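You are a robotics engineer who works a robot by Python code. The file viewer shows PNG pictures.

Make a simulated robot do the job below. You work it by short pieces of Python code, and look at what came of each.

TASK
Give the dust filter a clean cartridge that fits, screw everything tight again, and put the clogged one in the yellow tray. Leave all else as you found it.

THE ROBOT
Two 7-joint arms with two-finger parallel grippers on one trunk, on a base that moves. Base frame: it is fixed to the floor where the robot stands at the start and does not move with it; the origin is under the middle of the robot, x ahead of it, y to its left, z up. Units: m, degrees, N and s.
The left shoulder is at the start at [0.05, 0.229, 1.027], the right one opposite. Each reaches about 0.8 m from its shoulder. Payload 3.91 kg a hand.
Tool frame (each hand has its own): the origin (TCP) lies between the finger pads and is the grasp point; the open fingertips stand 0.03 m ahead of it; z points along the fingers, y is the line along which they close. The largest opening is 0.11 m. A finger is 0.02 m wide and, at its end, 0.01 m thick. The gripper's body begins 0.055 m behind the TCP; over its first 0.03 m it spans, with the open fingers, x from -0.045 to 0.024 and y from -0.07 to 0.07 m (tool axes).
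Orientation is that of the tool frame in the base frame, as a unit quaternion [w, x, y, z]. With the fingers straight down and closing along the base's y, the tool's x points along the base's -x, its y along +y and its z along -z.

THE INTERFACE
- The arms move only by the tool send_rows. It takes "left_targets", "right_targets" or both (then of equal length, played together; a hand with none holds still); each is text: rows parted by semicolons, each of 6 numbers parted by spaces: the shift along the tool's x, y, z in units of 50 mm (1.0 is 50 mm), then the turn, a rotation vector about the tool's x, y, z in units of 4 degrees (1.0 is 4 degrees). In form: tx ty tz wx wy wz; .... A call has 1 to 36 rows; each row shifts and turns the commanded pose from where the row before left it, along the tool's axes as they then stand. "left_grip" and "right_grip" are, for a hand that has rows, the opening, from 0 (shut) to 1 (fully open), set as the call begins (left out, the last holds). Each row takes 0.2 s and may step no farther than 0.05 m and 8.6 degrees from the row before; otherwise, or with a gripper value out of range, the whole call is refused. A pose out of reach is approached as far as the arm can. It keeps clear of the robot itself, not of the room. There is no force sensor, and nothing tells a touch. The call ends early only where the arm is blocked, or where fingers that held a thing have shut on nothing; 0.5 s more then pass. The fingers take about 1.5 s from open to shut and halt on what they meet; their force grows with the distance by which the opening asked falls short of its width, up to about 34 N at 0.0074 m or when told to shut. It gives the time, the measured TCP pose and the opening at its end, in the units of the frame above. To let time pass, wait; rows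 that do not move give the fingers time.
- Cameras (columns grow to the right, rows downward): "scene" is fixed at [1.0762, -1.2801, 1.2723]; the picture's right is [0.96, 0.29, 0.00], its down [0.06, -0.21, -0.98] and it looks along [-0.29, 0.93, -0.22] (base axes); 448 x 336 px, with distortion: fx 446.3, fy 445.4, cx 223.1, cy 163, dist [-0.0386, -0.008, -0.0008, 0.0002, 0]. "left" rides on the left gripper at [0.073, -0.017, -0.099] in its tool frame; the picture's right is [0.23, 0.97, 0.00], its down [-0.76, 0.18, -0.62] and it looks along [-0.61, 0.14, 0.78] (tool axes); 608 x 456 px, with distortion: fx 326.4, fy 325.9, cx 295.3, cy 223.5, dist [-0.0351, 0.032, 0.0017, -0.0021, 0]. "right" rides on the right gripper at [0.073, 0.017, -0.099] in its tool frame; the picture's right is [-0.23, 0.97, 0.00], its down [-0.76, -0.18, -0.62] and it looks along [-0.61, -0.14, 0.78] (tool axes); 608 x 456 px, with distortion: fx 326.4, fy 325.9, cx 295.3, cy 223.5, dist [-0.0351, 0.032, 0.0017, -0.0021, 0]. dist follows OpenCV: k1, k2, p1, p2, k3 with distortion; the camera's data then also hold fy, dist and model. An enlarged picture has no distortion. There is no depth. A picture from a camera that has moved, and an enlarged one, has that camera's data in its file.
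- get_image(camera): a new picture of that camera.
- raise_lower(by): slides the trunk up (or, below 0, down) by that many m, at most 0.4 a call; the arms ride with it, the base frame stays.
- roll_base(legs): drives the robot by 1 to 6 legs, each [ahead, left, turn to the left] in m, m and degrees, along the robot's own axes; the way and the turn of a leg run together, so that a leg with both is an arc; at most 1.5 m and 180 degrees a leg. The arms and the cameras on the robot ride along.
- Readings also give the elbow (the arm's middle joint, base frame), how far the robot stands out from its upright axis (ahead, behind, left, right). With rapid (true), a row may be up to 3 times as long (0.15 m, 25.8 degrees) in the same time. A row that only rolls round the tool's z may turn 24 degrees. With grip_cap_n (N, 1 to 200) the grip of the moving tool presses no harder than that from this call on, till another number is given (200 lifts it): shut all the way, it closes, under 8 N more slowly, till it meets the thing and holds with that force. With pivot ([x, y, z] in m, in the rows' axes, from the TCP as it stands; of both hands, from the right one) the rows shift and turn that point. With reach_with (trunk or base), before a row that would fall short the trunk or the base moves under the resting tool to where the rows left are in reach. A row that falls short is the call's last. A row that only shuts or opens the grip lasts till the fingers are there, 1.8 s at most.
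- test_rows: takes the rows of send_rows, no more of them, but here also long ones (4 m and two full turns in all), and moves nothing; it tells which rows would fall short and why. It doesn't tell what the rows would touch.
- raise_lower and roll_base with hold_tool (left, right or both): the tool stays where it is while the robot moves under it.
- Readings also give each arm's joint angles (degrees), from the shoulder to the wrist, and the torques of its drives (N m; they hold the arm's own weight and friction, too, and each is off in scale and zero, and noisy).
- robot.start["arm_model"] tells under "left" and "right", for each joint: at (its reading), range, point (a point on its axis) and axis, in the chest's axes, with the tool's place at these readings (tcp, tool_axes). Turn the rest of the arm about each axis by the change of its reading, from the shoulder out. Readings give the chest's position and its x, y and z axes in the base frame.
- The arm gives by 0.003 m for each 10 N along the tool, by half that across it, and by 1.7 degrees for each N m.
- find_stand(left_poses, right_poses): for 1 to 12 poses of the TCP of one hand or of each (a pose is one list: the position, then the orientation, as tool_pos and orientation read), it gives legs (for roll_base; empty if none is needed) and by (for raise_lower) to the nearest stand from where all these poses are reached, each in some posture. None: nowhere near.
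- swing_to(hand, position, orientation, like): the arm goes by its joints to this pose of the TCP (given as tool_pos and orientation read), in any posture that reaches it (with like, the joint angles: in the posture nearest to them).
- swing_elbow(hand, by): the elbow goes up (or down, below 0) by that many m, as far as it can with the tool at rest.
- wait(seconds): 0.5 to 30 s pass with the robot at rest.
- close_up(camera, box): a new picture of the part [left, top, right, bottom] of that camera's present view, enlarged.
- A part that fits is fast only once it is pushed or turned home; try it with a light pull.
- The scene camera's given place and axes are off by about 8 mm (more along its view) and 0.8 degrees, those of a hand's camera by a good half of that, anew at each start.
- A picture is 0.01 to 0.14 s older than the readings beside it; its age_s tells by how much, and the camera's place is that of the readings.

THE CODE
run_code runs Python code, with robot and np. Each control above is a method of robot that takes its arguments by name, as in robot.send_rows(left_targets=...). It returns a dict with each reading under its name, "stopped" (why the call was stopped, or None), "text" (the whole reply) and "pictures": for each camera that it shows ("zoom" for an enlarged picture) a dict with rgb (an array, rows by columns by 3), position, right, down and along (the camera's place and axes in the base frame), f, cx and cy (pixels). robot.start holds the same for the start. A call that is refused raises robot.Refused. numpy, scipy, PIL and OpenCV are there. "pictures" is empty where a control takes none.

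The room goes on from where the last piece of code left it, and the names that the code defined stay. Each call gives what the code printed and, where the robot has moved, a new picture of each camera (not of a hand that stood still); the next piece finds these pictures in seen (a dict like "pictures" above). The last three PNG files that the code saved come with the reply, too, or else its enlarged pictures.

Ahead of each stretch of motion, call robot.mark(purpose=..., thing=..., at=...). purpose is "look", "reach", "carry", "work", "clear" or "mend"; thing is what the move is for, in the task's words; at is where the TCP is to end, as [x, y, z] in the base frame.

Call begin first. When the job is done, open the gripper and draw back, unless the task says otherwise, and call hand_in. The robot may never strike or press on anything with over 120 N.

Request:
begin()

```text
The code runs in /workdir/runs/start0.
clock: 0.0
left_tool_pos: [0.4442, 0.0936, 1.0662]
left_orientation: [0.0, 0.0, 1.0, 0.001]
left_width: 0.1102
left_joint angles: [109.9, 24.1, -75.3, 85.3, -72.3, 113.4, -112.7]
left_joint torques: [13.86, -0.59, 4.96, -1.96, 0.34, 0.3, -0.1]
left_elbow: [0.323, 0.3392, 1.1289]
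right_tool_pos: [0.3436, -0.2347, 1.0441]
right_orientation: [0.0, 0.001, 1.0, 0.0]
right_width: 0.1102
right_joint angles: [110.4, 56.0, -72.0, 115.4, -62.5, 115.2, -112.5]
right_joint torques: [9.5, -1.42, 5.01, -3.55, 0.09, 0.02, 0.0]
right_elbow: [0.2221, -0.4756, 1.0985]
trunk travel left (down, up): [-0.247, 0.256]
robot x, y, heading: [-0.0021, 0.0022, 0.1]
stands out: [0.49, 0.295, 0.406, 0.542]
chest position: [-0.0001, -0.0005, 1.0273]
chest axes: [[1.0, 0.0, 0.0], [0.0, 1.0, 0.0], [0.0, 0.0, 1.0]]
at 0 s; pictures: scene, right, left
```

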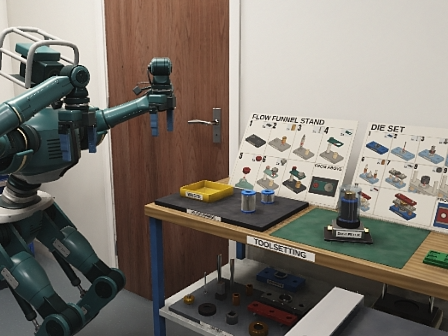

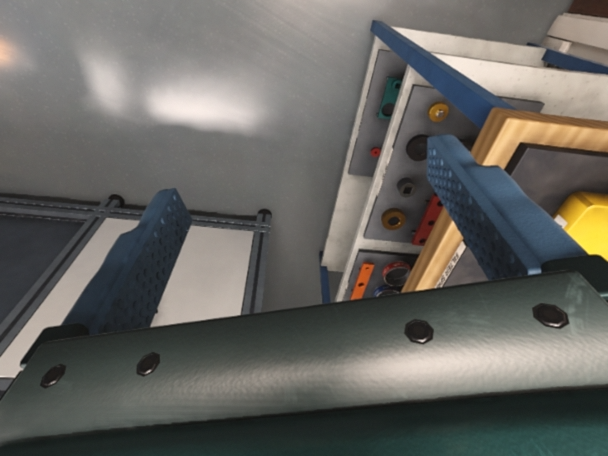

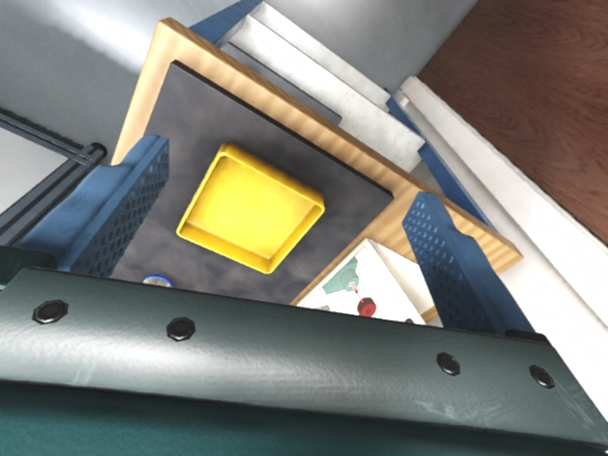

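```python
print(robot.start.keys())
print(robot.start['text'])
print(robot.start['arm_model'])
from PIL import Image
import cv2
def save(name, rgb, scale=1):
    im=Image.fromarray(np.asarray(rgb).astype(np.uint8))
    if scale!=1: im=im.resize((int(im.width*scale),int(im.height*scale)),Image.LANCZOS)
    im.save(name)
r=robot.close_up(camera='scene',box=[310,175,390,255]); z1=r['pictures']['zoom']; print(r['text']); print({k:v for k,v in z1.items() if k!='rgb'}, z1['rgb'].shape)
r=robot.close_up(camera='scene',box=[225,175,295,225]); z2=r['pictures']['zoom']
r=robot.close_up(camera='scene',box=[140,100,448,336]); z3=r['pictures']['zoom']
```

```text
dict_keys(['stopped', 'text', 'clock', 'left_tool_pos', 'left_orientation', 'left_width', 'left_joint angles', 'left_joint torques', 'left_elbow', 'right_tool_pos', 'right_orientation', 'right_width', 'right_joint angles', 'right_joint torques', 'right_elbow', 'trunk travel left (down, up)', 'robot x, y, heading', 'stands out', 'chest position', 'chest axes', 'pictures', 'arm_model'])
clock: 0.0
left_tool_pos: [0.4442, 0.0936, 1.0662]
left_orientation: [0.0, 0.0, 1.0, 0.001]
left_width: 0.1102
left_joint angles: [109.9, 24.1, -75.3, 85.3, -72.3, 113.4, -112.7]
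left_joint torques: [13.86, -0.59, 4.96, -1.96, 0.34, 0.3, -0.1]
left_elbow: [0.323, 0.3392, 1.1289]
right_tool_pos: [0.3436, -0.2347, 1.0441]
right_orientation: [0.0, 0.001, 1.0, 0.0]
right_width: 0.1102
right_joint angles: [110.4, 56.0, -72.0, 115.4, -62.5, 115.2, -112.5]
right_joint torques: [9.5, -1.42, 5.01, -3.55, 0.09, 0.02, 0.0]
right_elbow: [0.2221, -0.4756, 1.0985]
trunk travel left (down, up): [-0.247, 0.256]
robot x, y, heading: [-0.0021, 0.0022, 0.1]
stands out: [0.49, 0.295, 0.406, 0.542]
chest position: [-0.0001, -0.0005, 1.0273]
chest axes: [[1.0, 0.0, 0.0], [0.0, 1.0, 0.0], [0.0, 0.0, 1.0]]
{'left': {'at': [109.94, 24.13, -75.3, 85.31, -72.26, 113.43, -112.68], 'range': [[-66.0, 170.0], [-23.0, 147.0], [-147.0, 147.0], [2.0, 144.0], [-164.0, 164.0], [-115.0, 115.0], [-172.0, 172.0]], 'point': [[0.05, 0.1646, 0.0], [0.05, 0.229, 0.0], [0.1298, 0.267, 0.0289], [0.3217, 0.3381, 0.1039], [0.3723, 0.2664, 0.1477], [0.4446, 0.0937, 0.2288], [0.4446, 0.0937, 0.1738]], 'axis': [[0.0, -1.0, 0.0], [-0.341, 0.0, 0.9401], [-0.8579, -0.4088, -0.3112], [0.4273, -0.2316, -0.8739], [-0.3543, 0.8464, -0.3976], [0.9224, 0.3862, 0.0001], [-0.0001, 0.0, 1.0]], 'slides': [False, False, False, False, False, False, False], 'tcp': [0.4446, 0.0937, 0.0388], 'tool_axes': [[-1.0, -0.0007, -0.0001], [-0.0007, 1.0, 0.0], [0.0001, 0.0, -1.0]]}, 'right': {'at': [110.35, 56.0, -72.05, 115.43, -62.53, 115.16, -112.47], 'range': [[-66.0, 170.0], [-23.0, 147.0], [-147.0, 147.0], [2.0, 144.0], [-164.0, 164.0], [-115.0, 115.0], [-172.0, 172.0]], 'point': [[0.05, -0.1646, 0.0], [0.05, -0.229, 0.0], [0.0988, -0.3061, 0.0181], [0.2252, -0.4754, 0.0715], [0.2733, -0.4055, 0.1207], [0.3438, -0.2349, 0.2075], [0.3438, -0.2349, 0.1525]], 'axis': [[0.0, -1.0, 0.0], [0.3478, 0.0, -0.9376], [0.5242,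 -0.8291, 0.1945], [-0.5704, -0.1723, 0.8031], [0.3459, 0.8364, 0.4252], [-0.9241, 0.3822, 0.0001], [-0.0001, 0.0, -1.0]], 'slides': [False, False, False, False, False, False, False], 'tcp': [0.3438, -0.2349, 0.0175], 'tool_axes': [[-1.0, 0.0, 0.0001], [0.0, 1.0, 0.0], [-0.0001, 0.0, -1.0]]}}
4.11 times; it has an f, cx and cy of its own
{'position': array([ 1.0762, -1.2801,  1.2723]), 'right': array([0.9561, 0.2931, 0.    ]), 'down': array([ 0.0632, -0.2062, -0.9765]), 'along': array([-0.2862,  0.9336, -0.2157]), 'f': 1835.4, 'cx': -300.7, 'cy': -49.5, 'age_s': 0.054} (333, 448, 3)
at 0 s; pictures: 002_zoom.png, 003_zoom.png, 004_zoom.png
```

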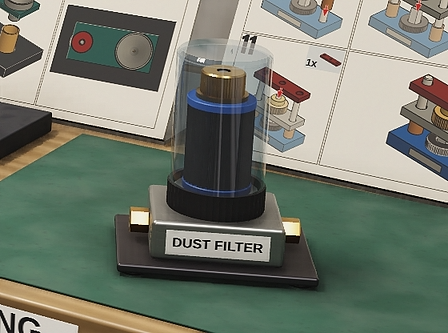

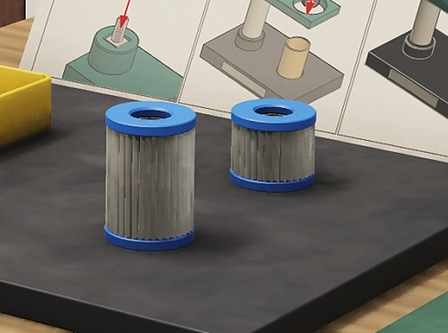

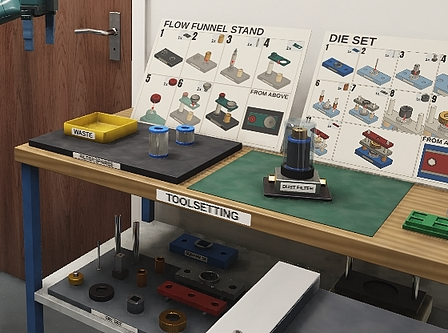

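```python
def zoom(cam,box,name=None,scale=2):
    r=robot.close_up(camera=cam,box=box); z=r['pictures']['zoom']
    print(r['text'],z['rgb'].shape,z['f'],z['cx'],z['cy'])
    if name: save(name,z['rgb'],scale)
    return z
zf=zoom('scene',[316,180,382,248],'a.png',3)
zc=zoom('scene',[232,183,284,222],'b.png',2.5)
zt=zoom('scene',[140,165,320,265],'c.png',2.5)
print({k:v for k,v in robot.start['pictures']['left'].items() if k!='rgb'})
print({k:v for k,v in robot.start['pictures']['scene'].items() if k!='rgb'})
```

```text
4.84 times; it has an f, cx and cy of its own (333, 448, 3) 2161.2 -388.7 -82.9
8.50 times; it has an f, cx and cy of its own (333, 448, 3) 3791.6 -73.1 -170.2
2.48 times; it has an f, cx and cy of its own (333, 448, 3) 1106.2 206.6 36.6
{'position': array([0.3709, 0.0748, 1.1629]), 'right': array([-0.2264,  0.974 ,  0.0018]), 'down': array([0.7623, 0.1761, 0.6228]), 'along': array([ 0.6064,  0.1423, -0.7824]), 'f': 326.4, 'cx': 295.3, 'cy': 223.5, 'fy': 325.9, 'dist': array([-0.0351,  0.032 ,  0.0017, -0.0021,  0.    ]), 'model': 'radial', 'age_s': 0.031}
{'position': array([ 1.0762, -1.2801,  1.2723]), 'right': array([0.9561, 0.2931, 0.    ]), 'down': array([ 0.0632, -0.2062, -0.9765]), 'along': array([-0.2862,  0.9336, -0.2157]), 'f': 446.3, 'cx': 223.1, 'cy': 163.0, 'fy': 445.4, 'dist': array([-0.0386, -0.008 , -0.0008,  0.0002,  0.    ]), 'model': 'radial', 'age_s': 0.054}
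at 0 s; pictures: a.png, b.png, c.png
```

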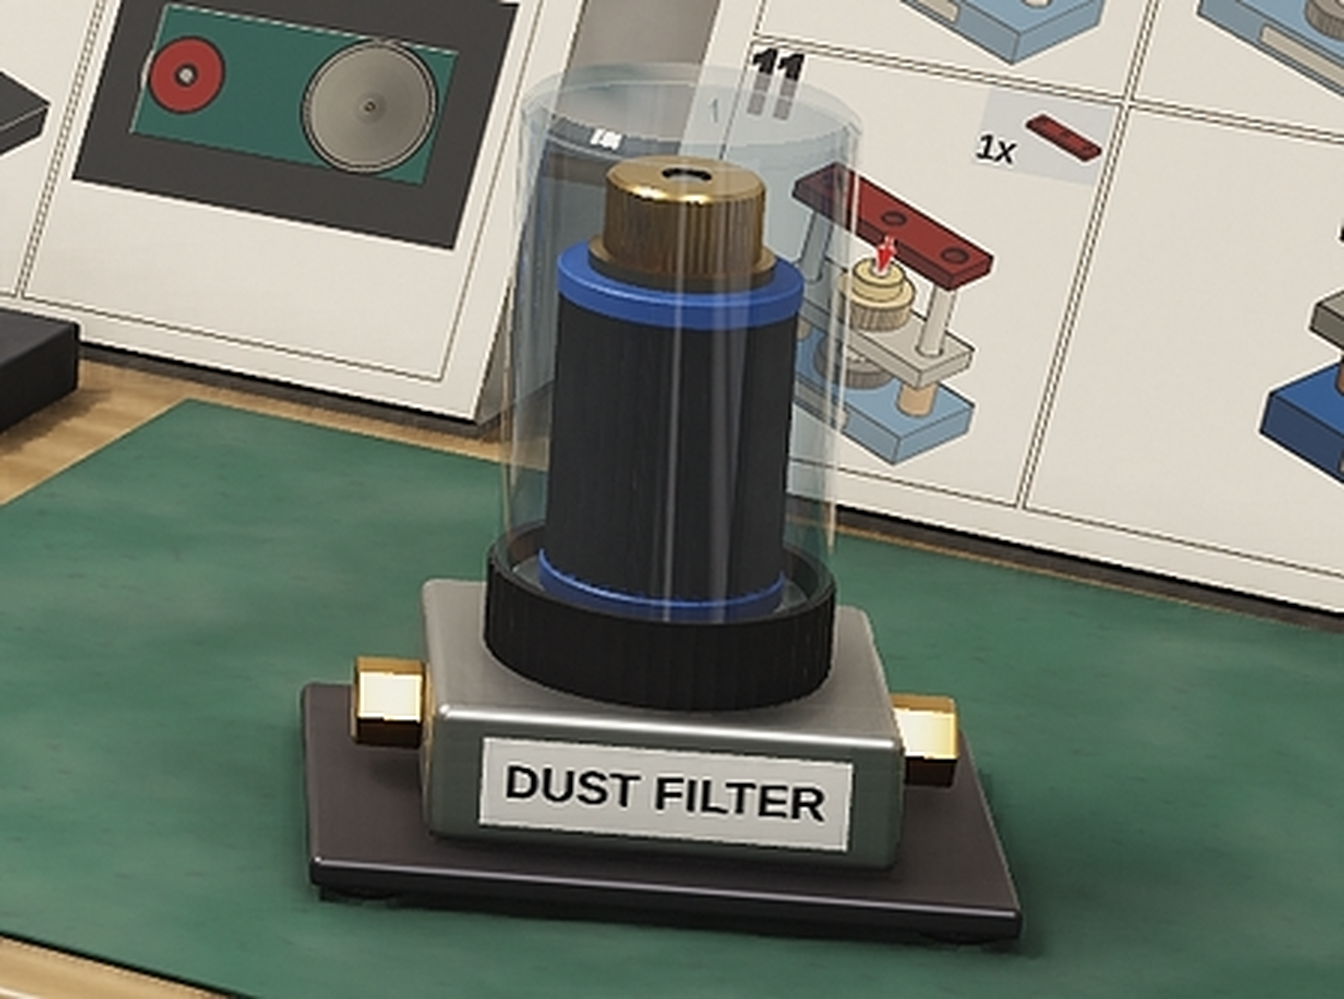

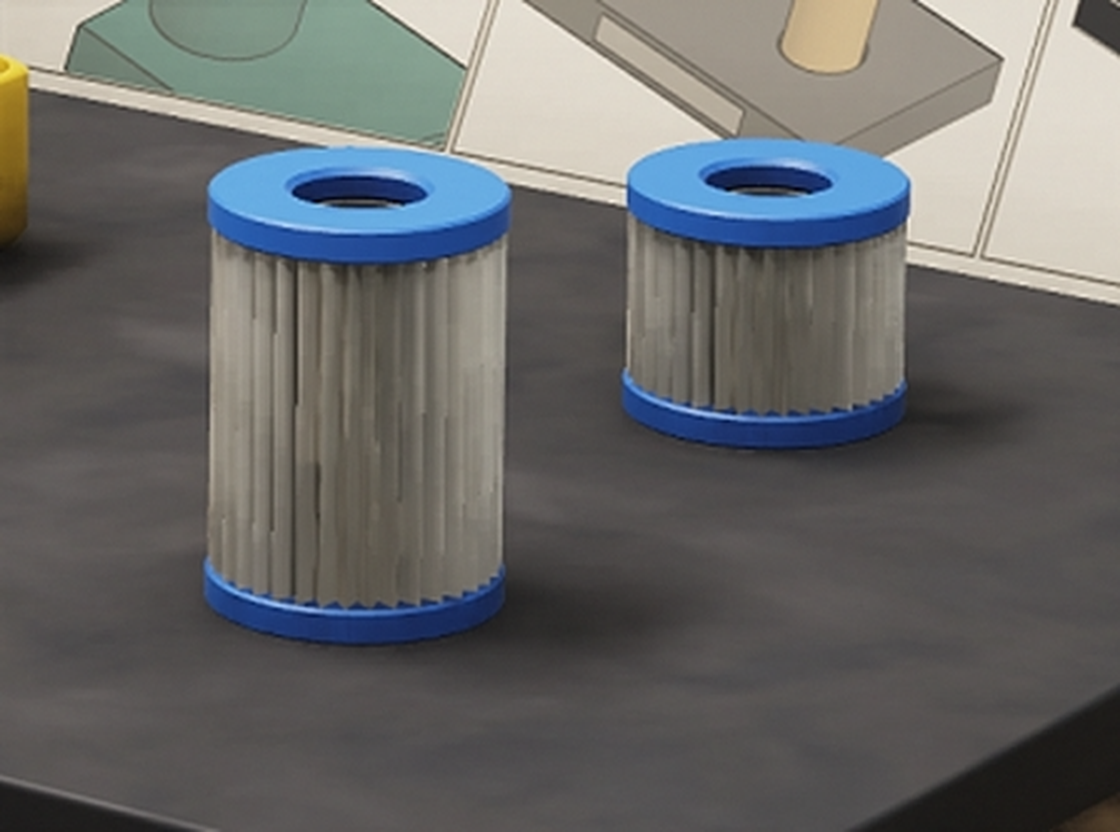

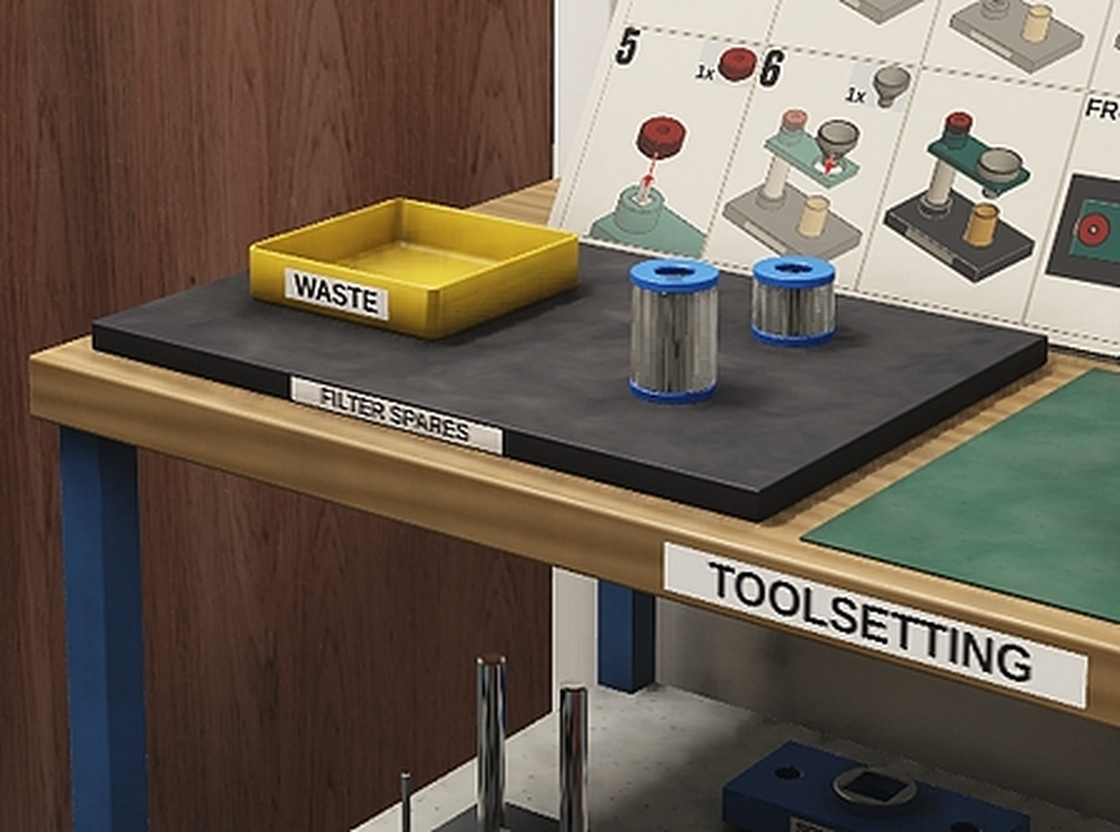

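```python
def ray(p,u,v):
    if 'dist' in p and p['dist'] is not None:
        K=np.array([[p['f'],0,p['cx']],[0,p.get('fy',p['f']),p['cy']],[0,0,1]])
        x,y=cv2.undistortPoints(np.array([[[u,v]]],float),K,np.array(p['dist'],float))[0,0]
    else:
        x=(u-p['cx'])/p['f']; y=(v-p['cy'])/p['f']
    d=x*np.array(p['right'])+y*np.array(p['down'])+np.array(p['along'])
    return np.array(p['position'],float), d/np.linalg.norm(d)
def rs(p,u,v,s): return ray(p,(u+.5)/s-.5,(v+.5)/s-.5)
def tri(*rays):
    A=np.zeros((3,3));b=np.zeros(3)
    for o,d in rays:
        M=np.eye(3)-np.outer(d,d);A+=M;b+=M@o
    P=np.linalg.solve(A,b)
    return P,[float(np.linalg.norm(np.cross(P-o,d))) for o,d in rays]
def onz(r,z):
    o,d=r; return o+d*(z-o[2])/d[2]
def proj(p,P):
    P=np.atleast_2d(P)-np.array(p['position'])
    c=np.stack([P@np.array(p['right']),P@np.array(p['down']),P@np.array(p['along'])],1)
    if 'dist' in p and p['dist'] is not None:
        K=np.array([[p['f'],0,p['cx']],[0,p.get('fy',p['f']),p['cy']],[0,0,1]])
        return cv2.projectPoints(c,np.zeros(3),np.zeros(3),K,np.array(p['dist'],float))[0][:,0]
    return np.stack([c[:,0]/c[:,2]*p['f']+p['cx'],c[:,1]/c[:,2]*p['f']+p['cy']],1)
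np.set_printoptions(precision=4,suppress=True)
L0=robot.start['pictures']['left'];R0=robot.start['pictures']['right'];S0=robot.start['pictures']['scene']
for n,a,b in [('tFL',(225,144),(249,246)),('tBL',(325,207),(400,199)),('tBR',(270,273),(579,235)),('tFR',(177,233),(438,288)),('mat',(172,62),(93,321)),('tab',(160,20),(30,355))]:
    print(n,tri(ray(L0,*a),rs(zt,*b,2.5)))
zl=zoom('left',[100,0,420,320],'a.png',2)
zr=zoom('right',[380,80,608,310],'b.png',2)
save('c.png',S0['rgb'],3)
```

```text
tFL (array([0.5189, 0.0412, 0.872 ]), [0.002265884504106559, 0.0022658845041063644])
tBL (array([0.5662, 0.1542, 0.8738]), [0.000811925183636388, 0.0008119251836361131])
tBR (array([0.6834, 0.1145, 0.8727]), [0.00040152112133453894, 0.0004015211213344812])
tFR (array([ 0.642 , -0.0033,  0.8723]), [0.0009055377486638977, 0.0009055377486637709])
mat (array([ 0.4595, -0.0184,  0.8437]), [0.00217666723132306, 0.0021766672313230594])
tab (array([ 0.431 , -0.0337,  0.827 ]), [0.0028532138664455775, 0.0028532138664454474])
1.40 times; it has an f, cx and cy of its own (454, 608, 3) 457.1 352.6 318.1
1.95 times; it has an f, cx and cy of its own (454, 608, 3) 635.4 -8.8 284.2
at 0 s; pictures: a.png, b.png, c.png
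```

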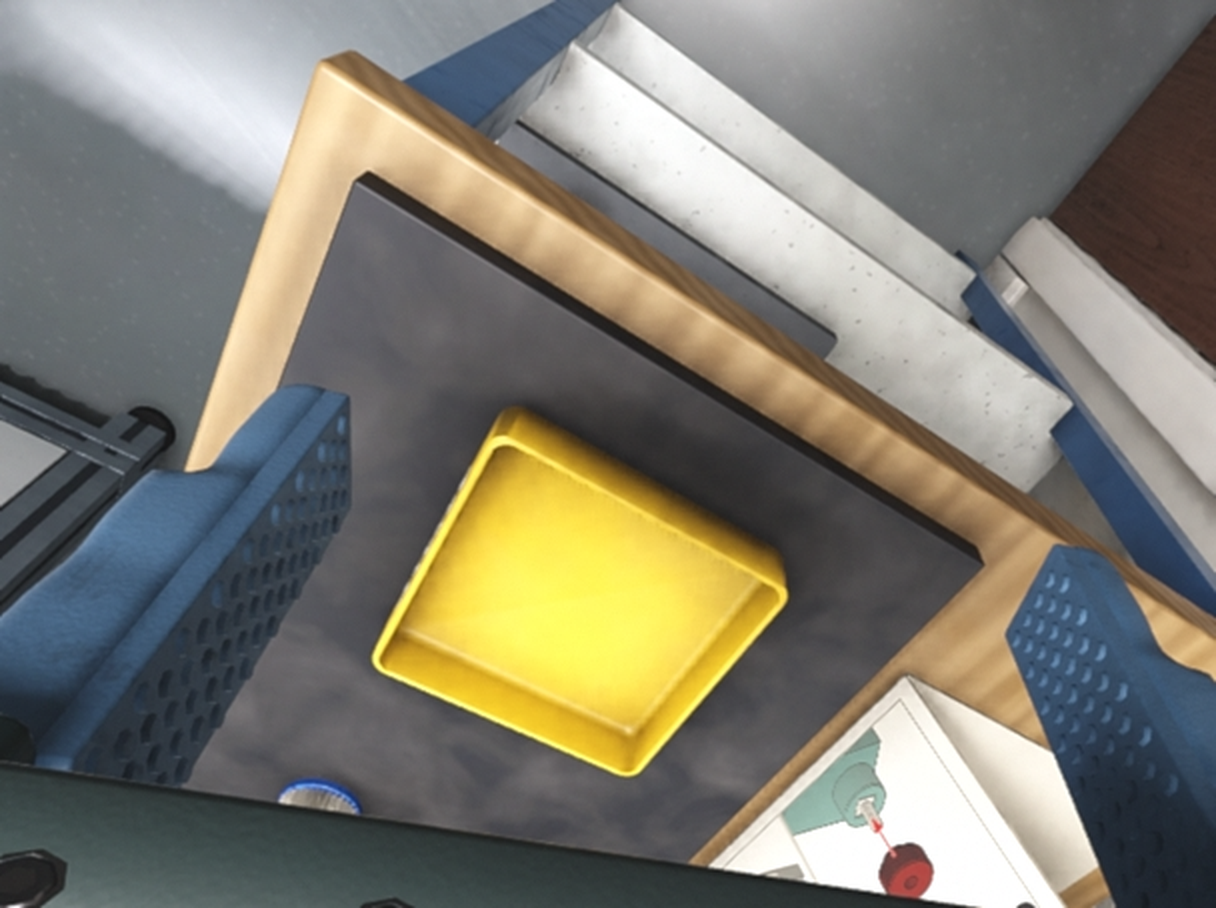

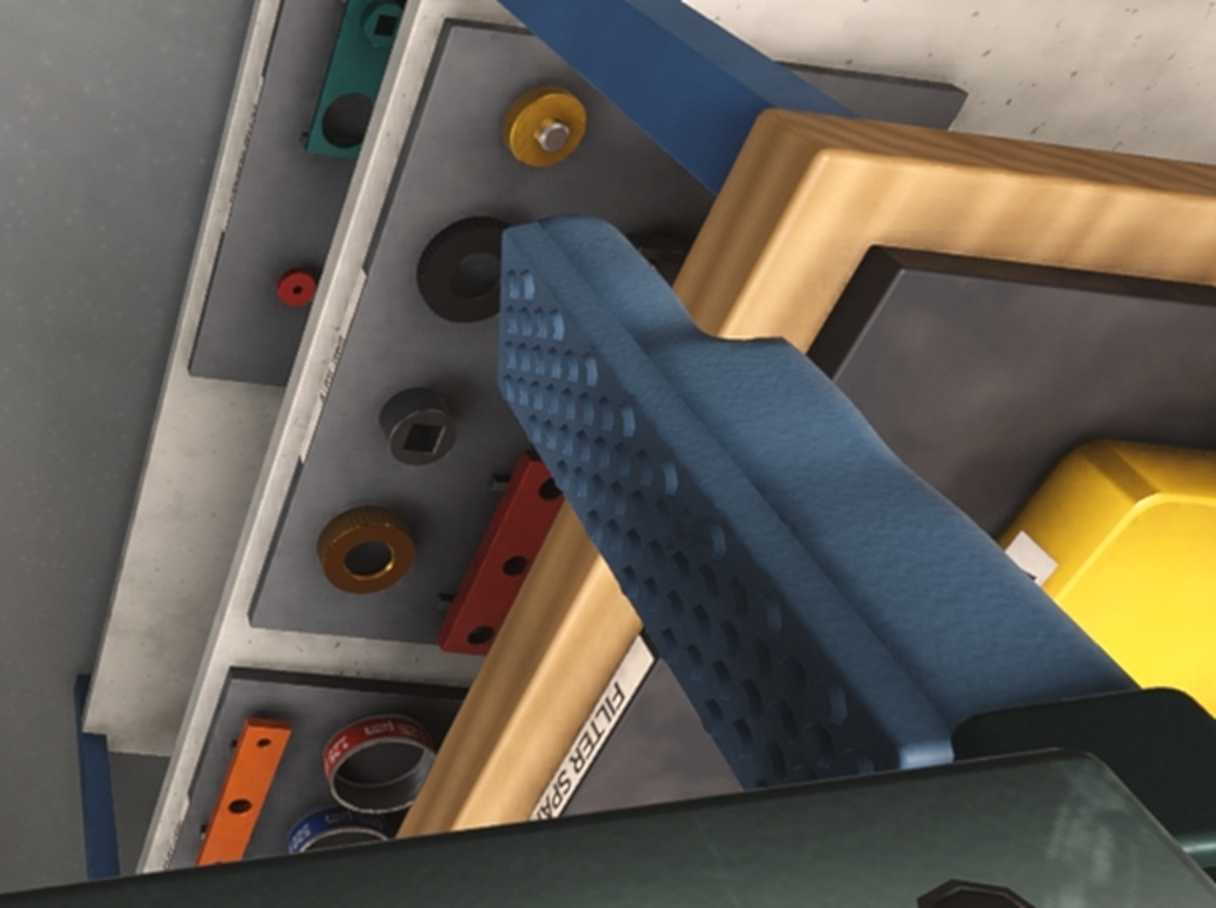

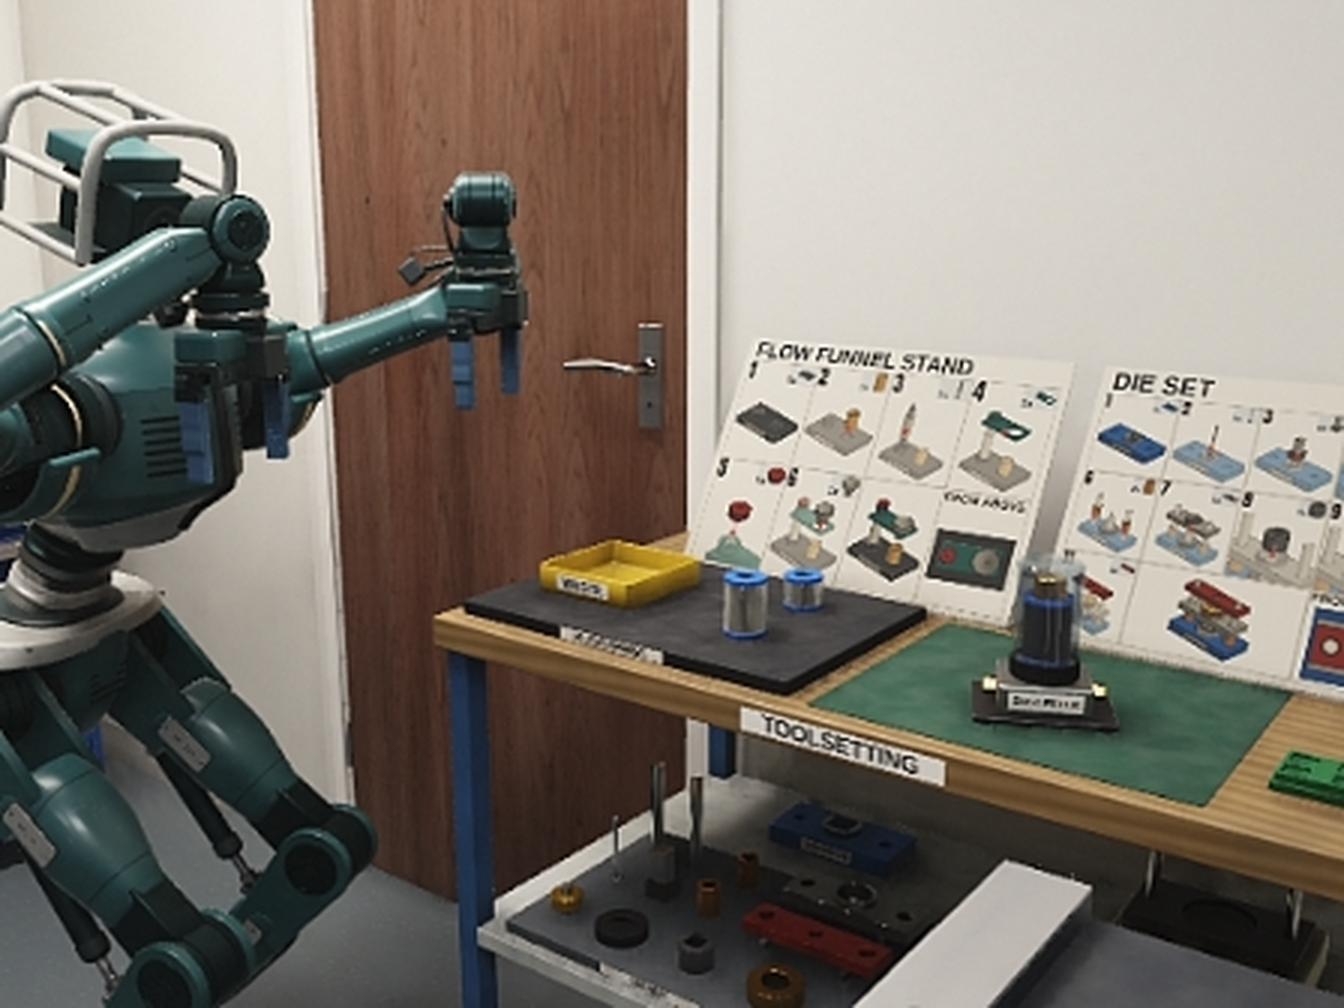

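```python
print('mat',tri(rs(zl,357,181,2),rs(zt,93,321,2.5),rs(zr,903,266,2)))
print('tab',tri(rs(zl,322,66,2),rs(zt,30,355,2.5),rs(zr,825,153,2)))
for n,a,z in [('matFR',(760,491),.843),('matBR',(1047,337),.843),('matFRlow',(760,521),.827),('greenFL',(800,539),.828),('greenBL',(1092,368),.828),('tabedge',(1118,650),.827),('tall',(673,390),.843),('short',(793,335),.843)]:
    print(n,onz(rs(zt,*a,2.5),z))
for n,a,z in [('greenFR',(1205,805),.828),('greenBR',(1290,690),.828),('tabedge',(1340,845),.827),('poster1L',(687,556),.827),('poster1R',(1005,625),.827),('poster2R',(1340,695),.827)]:
    print(n,onz(rs(S0,*a,3),z))
for n,a,z in [('plFL',(312,860),.84),('plFR',(1020,912),.84),('plBL',(303,686),.84)]:
    print(n,onz(rs(zf,*a,3),z))
za=zoom('right',[0,150,340,400],'a.png',2)
zb=zoom('scene',[270,236,448,336],'b.png',2.5)
zl2=zoom('left',[0,80,160,280],'c.png',2)
```

```text
mat (array([ 0.461 , -0.0208,  0.843 ]), [0.0031887148777642086, 0.002699458309548483, 0.00235653936730762])
tab (array([ 0.4333, -0.0365,  0.8269]), [0.003999486978955867, 0.00380239639008323, 0.0021112929775294023])
matFR [ 0.8436 -0.1607  0.843 ]
matBR [0.9377 0.1003 0.843 ]
matFRlow [ 0.8427 -0.1552  0.827 ]
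greenFL [ 0.8641 -0.1734  0.828 ]
greenBL [0.961  0.1021 0.828 ]
tabedge [ 1.0052 -0.2488  0.827 ]
tall [ 0.7744 -0.0385  0.843 ]
short [0.8123 0.0655 0.843 ]
greenFR [ 1.1893 -0.2862  0.828 ]
greenBR [ 1.2843 -0.0097  0.828 ]
tabedge [ 1.2767 -0.3258  0.827 ]
poster1L [0.6187 0.284  0.827 ]
poster1R [1.0195 0.1153 0.827 ]
poster2R [ 1.3275 -0.0079  0.827 ]
plFL [ 1.0111 -0.1894  0.84  ]
plFR [ 1.1286 -0.1777  0.84  ]
plBL [ 1.0027 -0.1029  0.84  ]
1.78 times; it has an f, cx and cy of its own (454, 608, 3) 582.2 527.3 134.9
2.46 times; it has an f, cx and cy of its own (333, 448, 3) 1098.4 -115.8 -107.1
2.25 times; it has an f, cx and cy of its own (454, 608, 3) 734.5 712.9 326.7
at 0 s; pictures: a.png, b.png, c.png
```

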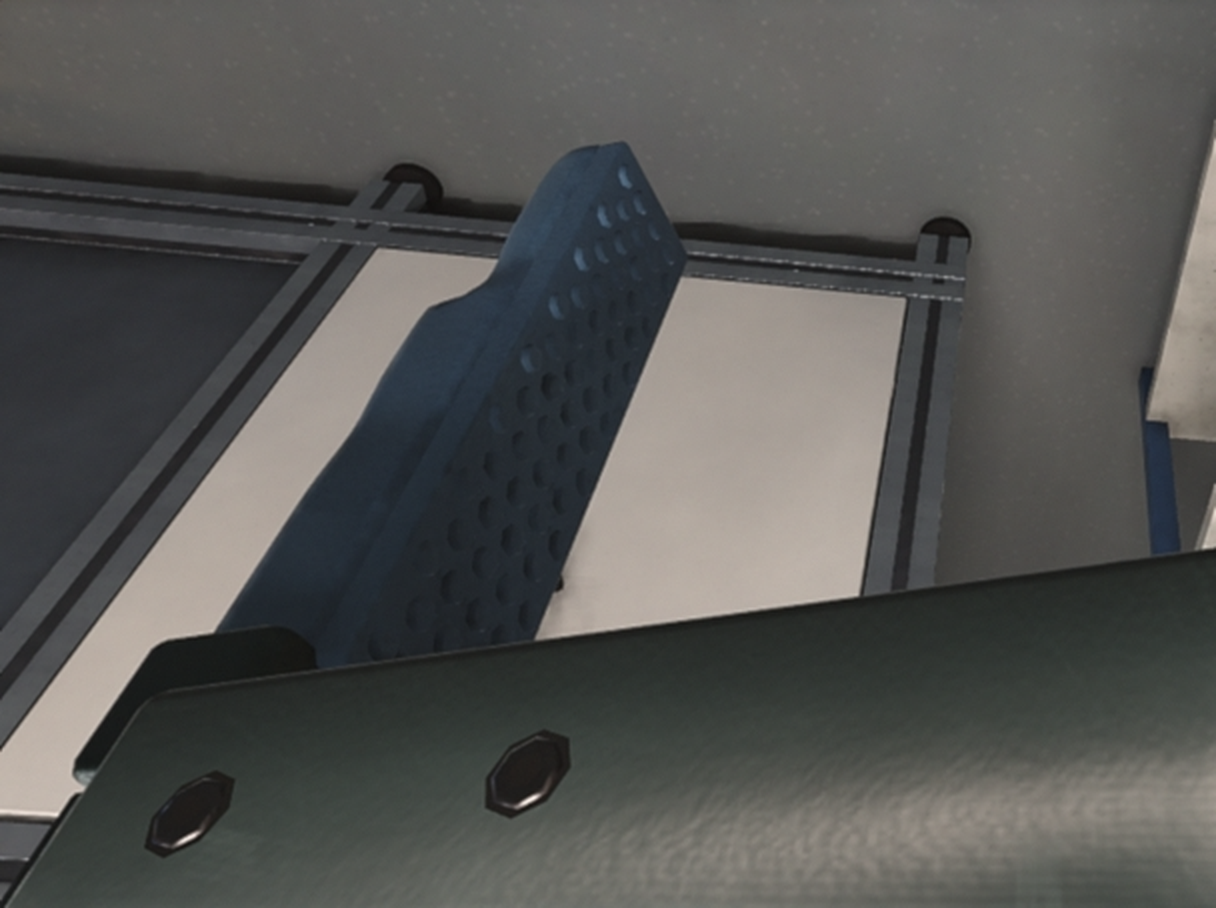

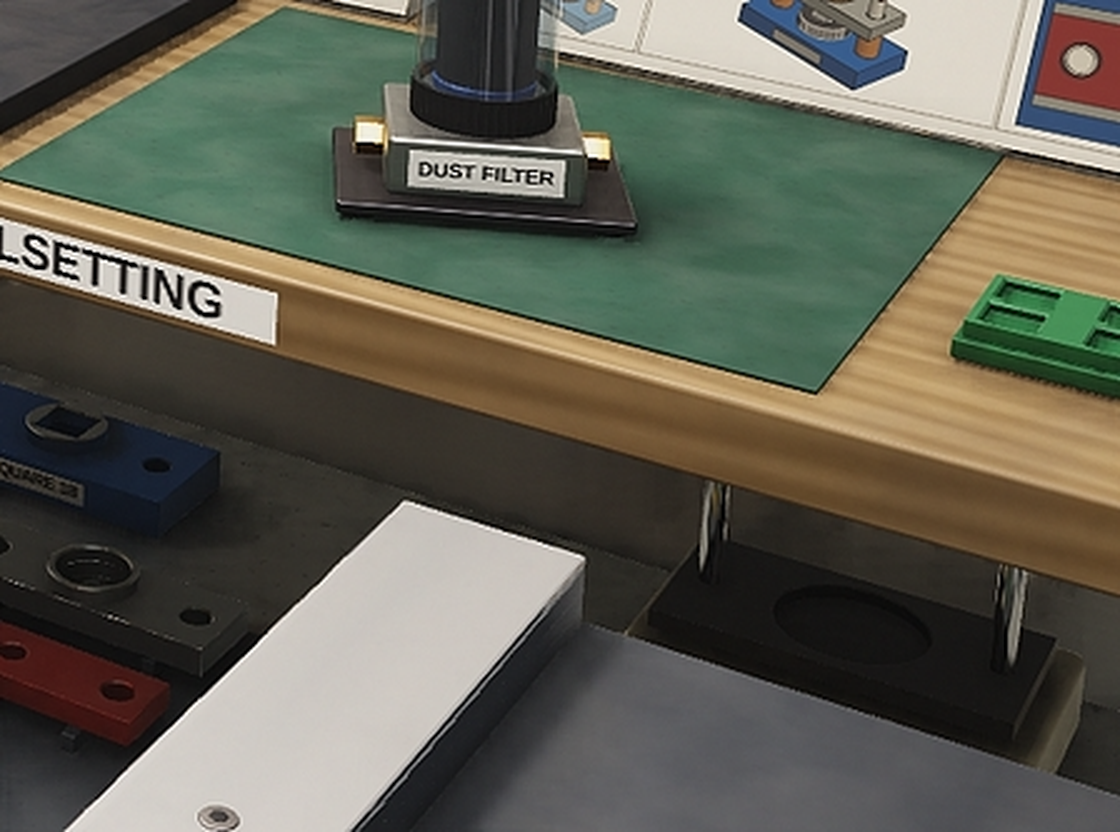

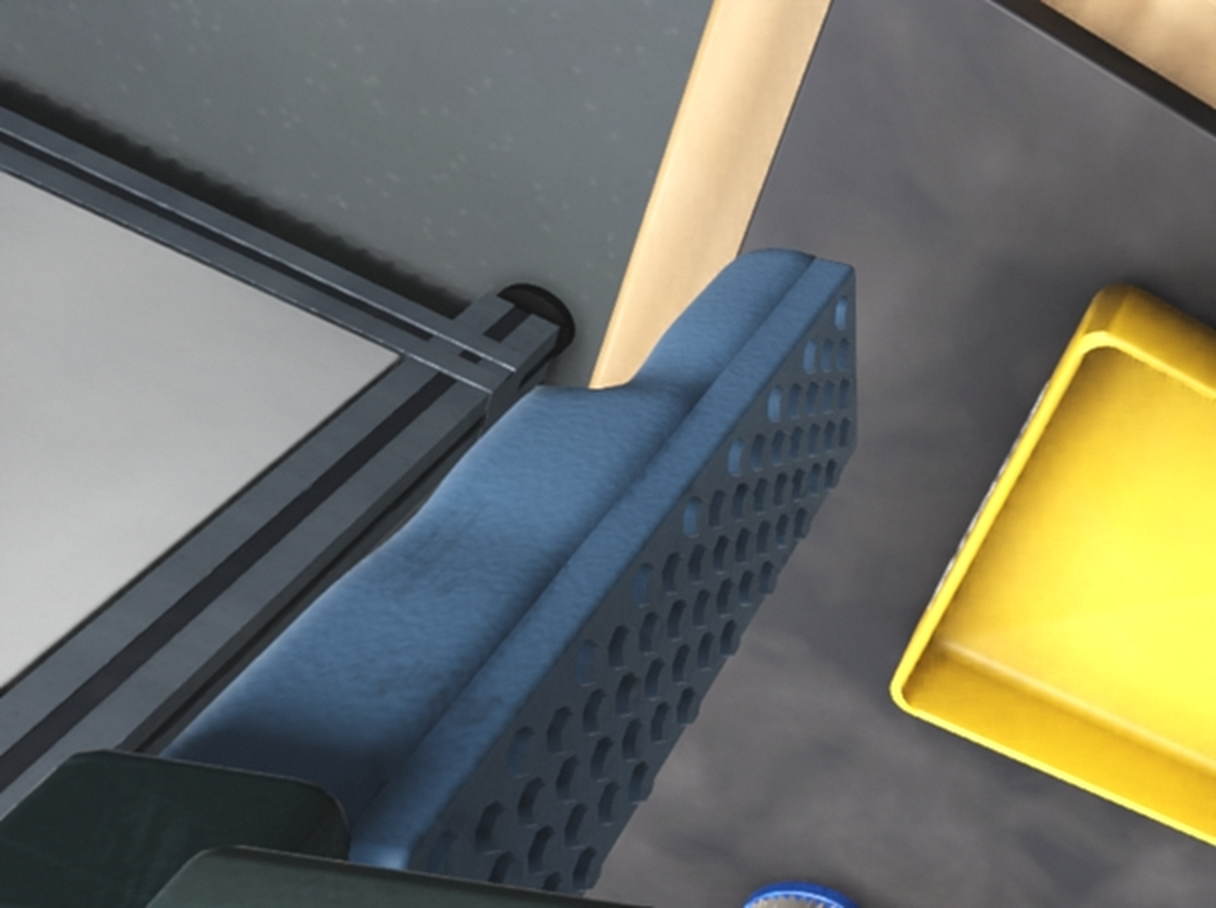

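```python
print('foot1',onz(rs(za,945,238,2),0.0), tri(rs(za,945,238,2),rs(zl2,530,325,2)))
print('foot2',onz(rs(za,413,188,2),0.0))
print('panel corner',tri(rs(za,905,297,2),rs(zl2,402,357,2)))
print('bench leg2', onz(rs(za,1147,370,2),0))
print('bench leg1', onz(ray(R0,347,25),0))
for z in [.7,.75,.8,.85,.9,.95]:
    print(z,onz(rs(zb,407,502,2.5),z),onz(rs(zb,585,557,2.5),z),onz(rs(zb,68,830,2.5),z))
print('door', onz(rs(zl,1050,215,2),0), onz(rs(zl,1215,15,2),0))
print('wall',onz(rs(S0,355,880,3),0),onz(rs(S0,450,925,3),0))
z=zoom('scene',[0,100,200,336],'a.png',2.5)
z=zoom('scene',[0,0,200,160],'b.png',2.5)
```

```text
foot1 [ 1.0777 -0.5443  0.    ] (array([ 1.1024, -0.5539, -0.0247]), [0.006140412056603284, 0.006140412056603383])
foot2 [ 0.8628 -1.1379  0.    ]
panel corner (array([ 1.0681, -0.5804,  0.1187]), [0.0028841034888344086, 0.0028841034888346215])
bench leg2 [ 1.353  -0.3427  0.    ]
bench leg1 [ 0.4415 -0.0953  0.    ]
0.7 [ 1.0455 -0.1685  0.7   ] [ 1.1178 -0.1945  0.7   ] [ 0.947 -0.44   0.7  ]
0.75 [ 1.0482 -0.2656  0.75  ] [ 1.1142 -0.2894  0.75  ] [ 0.9583 -0.5134  0.75  ]
0.8 [ 1.0508 -0.3627  0.8   ] [ 1.1105 -0.3842  0.8   ] [ 0.9696 -0.5868  0.8   ]
0.85 [ 1.0535 -0.4599  0.85  ] [ 1.1069 -0.479   0.85  ] [ 0.9809 -0.6602  0.85  ]
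0.9 [ 1.0562 -0.557   0.9   ] [ 1.1033 -0.5739  0.9   ] [ 0.9922 -0.7336  0.9   ]
0.95 [ 1.0589 -0.6541  0.95  ] [ 1.0996 -0.6687  0.95  ] [ 1.0035 -0.807   0.95  ]
door [0.5553 0.5403 0.    ] [0.3341 0.6202 0.    ]
wall [-0.1749  0.754   0.    ] [0.0695 0.6619 0.    ]
1.38 times; it has an f, cx and cy of its own (333, 448, 3) 617.7 332.8 88.1
2.04 times; it has an f, cx and cy of its own (333, 448, 3) 911.4 479.1 338.7
at 0 s; pictures: a.png, b.png
```

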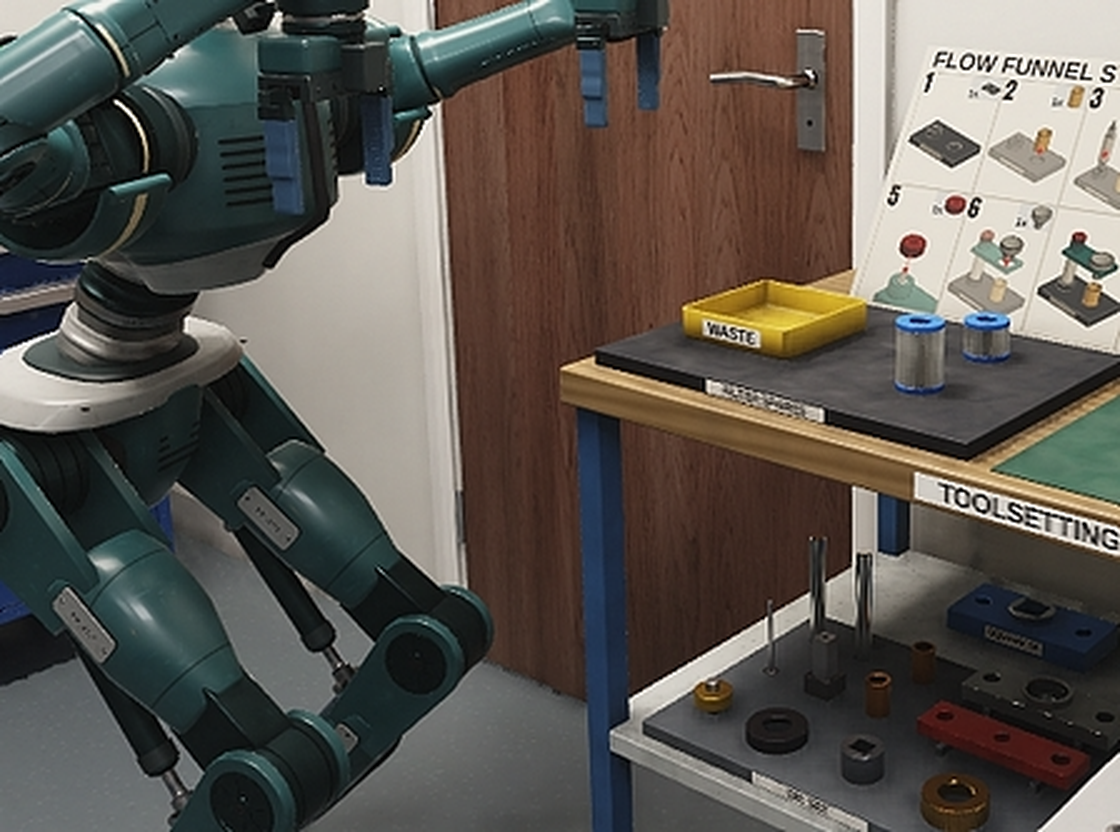

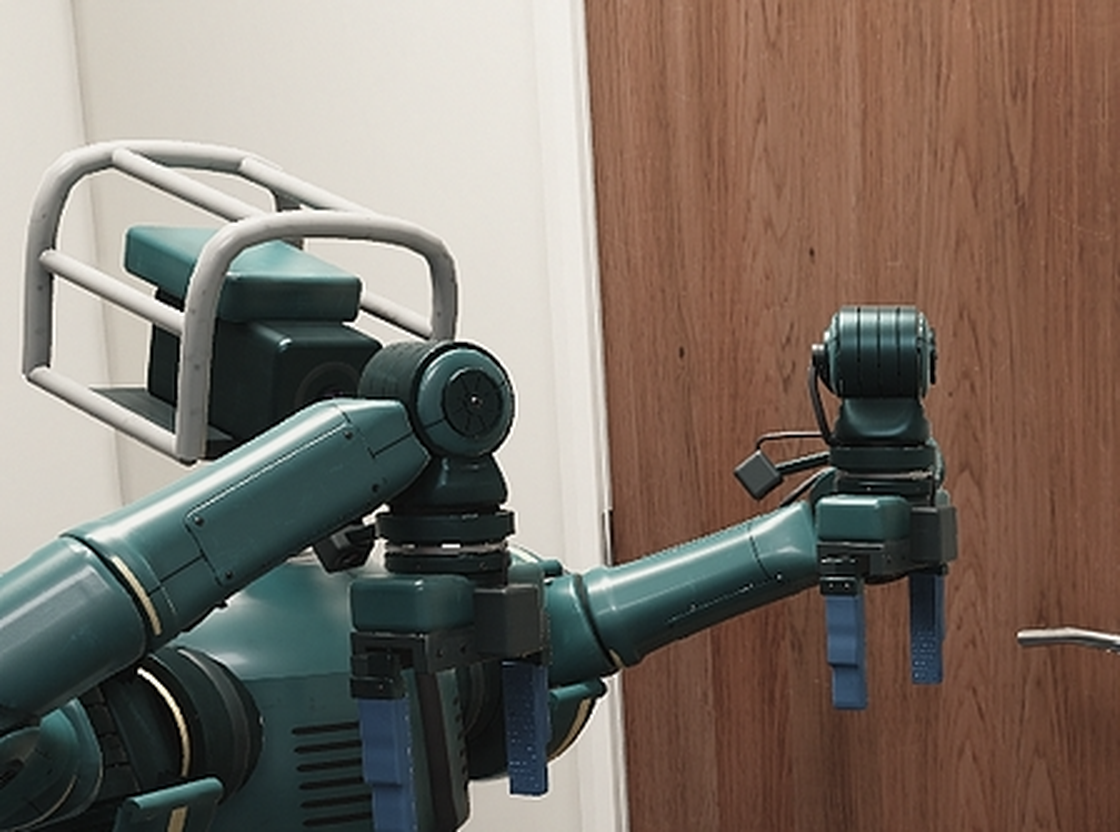

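```python
from scipy.spatial.transform import Rotation as Rot
from scipy.optimize import least_squares
def circ(c,r,n=72):
    t=np.linspace(0,2*np.pi,n,endpoint=False)
    return np.array(c)+r*np.stack([np.cos(t),np.sin(t),0*t],1)
def overlay(p,curves,name,s=3,col=(255,0,0),crop=None):
    im=cv2.resize(np.asarray(p['rgb']).astype(np.uint8),None,fx=s,fy=s,interpolation=cv2.INTER_CUBIC)
    for c in curves:
        for u,v in proj(p,c):
            if abs(u)<1e4 and abs(v)<1e4: cv2.circle(im,(int(round((u+.5)*s-.5)),int(round((v+.5)*s-.5))),1,col,-1)
    if crop: im=im[crop[1]:crop[3],crop[0]:crop[2]]
    save(name,im)
def zon(r,xy):
    o,d=r; t=((np.array(xy)-o[:2])@d[:2])/(d[:2]@d[:2]); return o+d*t
pl=[onz(rs(zf,*a,3),.8365) for a in [(312,860),(1020,912),(303,686)]]
F=(pl[1]+pl[2])/2; print(pl,F)
for n,a in [('bowl top',(692,113)),('nut top',(687,178)),('cart top',(682,265)),('ring top',(662,568)),('ring bot',(657,650))]:
    print(n,zon(rs(zf,*a,3),F[:2]))
for a in [(432,706),(903,741),(422,579),(866,608)]: print(onz(rs(zf,*a,3),.861))
T=onz(rs(zc,355,592,2.5),.843);print(T,zon(rs(zc,359,188,2.5),T[:2]))
Sh=onz(rs(zc,764,405,2.5),.843);print(Sh,zon(rs(zc,768,176,2.5),Sh[:2]))
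# floor seen by right cam
for a in [(0,0),(150,0),(300,0),(0,100),(0,190)]: print('floor',onz(ray(R0,*a),0))
za=zoom('scene',[0,100,200,336])
o,d=rs(za,495,620,2.5)
for y in (.1,.15,.2): print('Lknee',o+d*(y-o[1])/d[1])
o,d=rs(za,245,797,2.5)
for y in (-.1,-.15,-.2): print('Rknee axis',o+d*(y-o[1])/d[1])
o,d=rs(za,415,660,2.5)
for y in (.0,.05,.1): print('Lknee axis',o+d*(y-o[1])/d[1])
```

```text
[array([ 1.0106, -0.1806,  0.8365]), array([ 1.129 , -0.1687,  0.8365]), array([ 1.0021, -0.0934,  0.8365])] [ 1.0656 -0.1311  0.8365]
bowl top [ 1.0661 -0.1311  0.9639]
nut top [ 1.066  -0.1311  0.952 ]
cart top [ 1.0661 -0.1311  0.936 ]
ring top [ 1.066  -0.1311  0.8795]
ring bot [ 1.066  -0.1311  0.864 ]
[ 1.0288 -0.1636  0.861 ]
[ 1.1082 -0.157   0.861 ]
[ 1.0229 -0.0965  0.861 ]
[ 1.102  -0.0886  0.861 ]
[ 0.7744 -0.0367  0.843 ] [ 0.7743 -0.0368  0.9023]
[0.8121 0.0666 0.843 ] [0.812  0.0666 0.8788]
floor [ 0.162  -1.0608  0.    ]
floor [ 0.2499 -0.6452  0.    ]
floor [ 0.3479 -0.2204  0.    ]
floor [ 0.3962 -1.286   0.    ]
floor [ 0.7046 -1.572   0.    ]
1.38 times; it has an f, cx and cy of its own (333, 448, 3) 617.7 332.8 88.1
Lknee [0.2663 0.1    0.481 ]
Lknee [0.237  0.15   0.4523]
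Lknee [0.2076 0.2    0.4236]
Rknee axis [ 0.0839 -0.1     0.3538]
Rknee axis [ 0.126  -0.15    0.3928]
Rknee axis [ 0.168  -0.2     0.4317]
Lknee axis [0.2286 0.     0.4787]
Lknee axis [0.1955 0.05   0.4477]
Lknee axis [0.1623 0.1    0.4167]
at 0 s; pictures: 015_zoom.png
```

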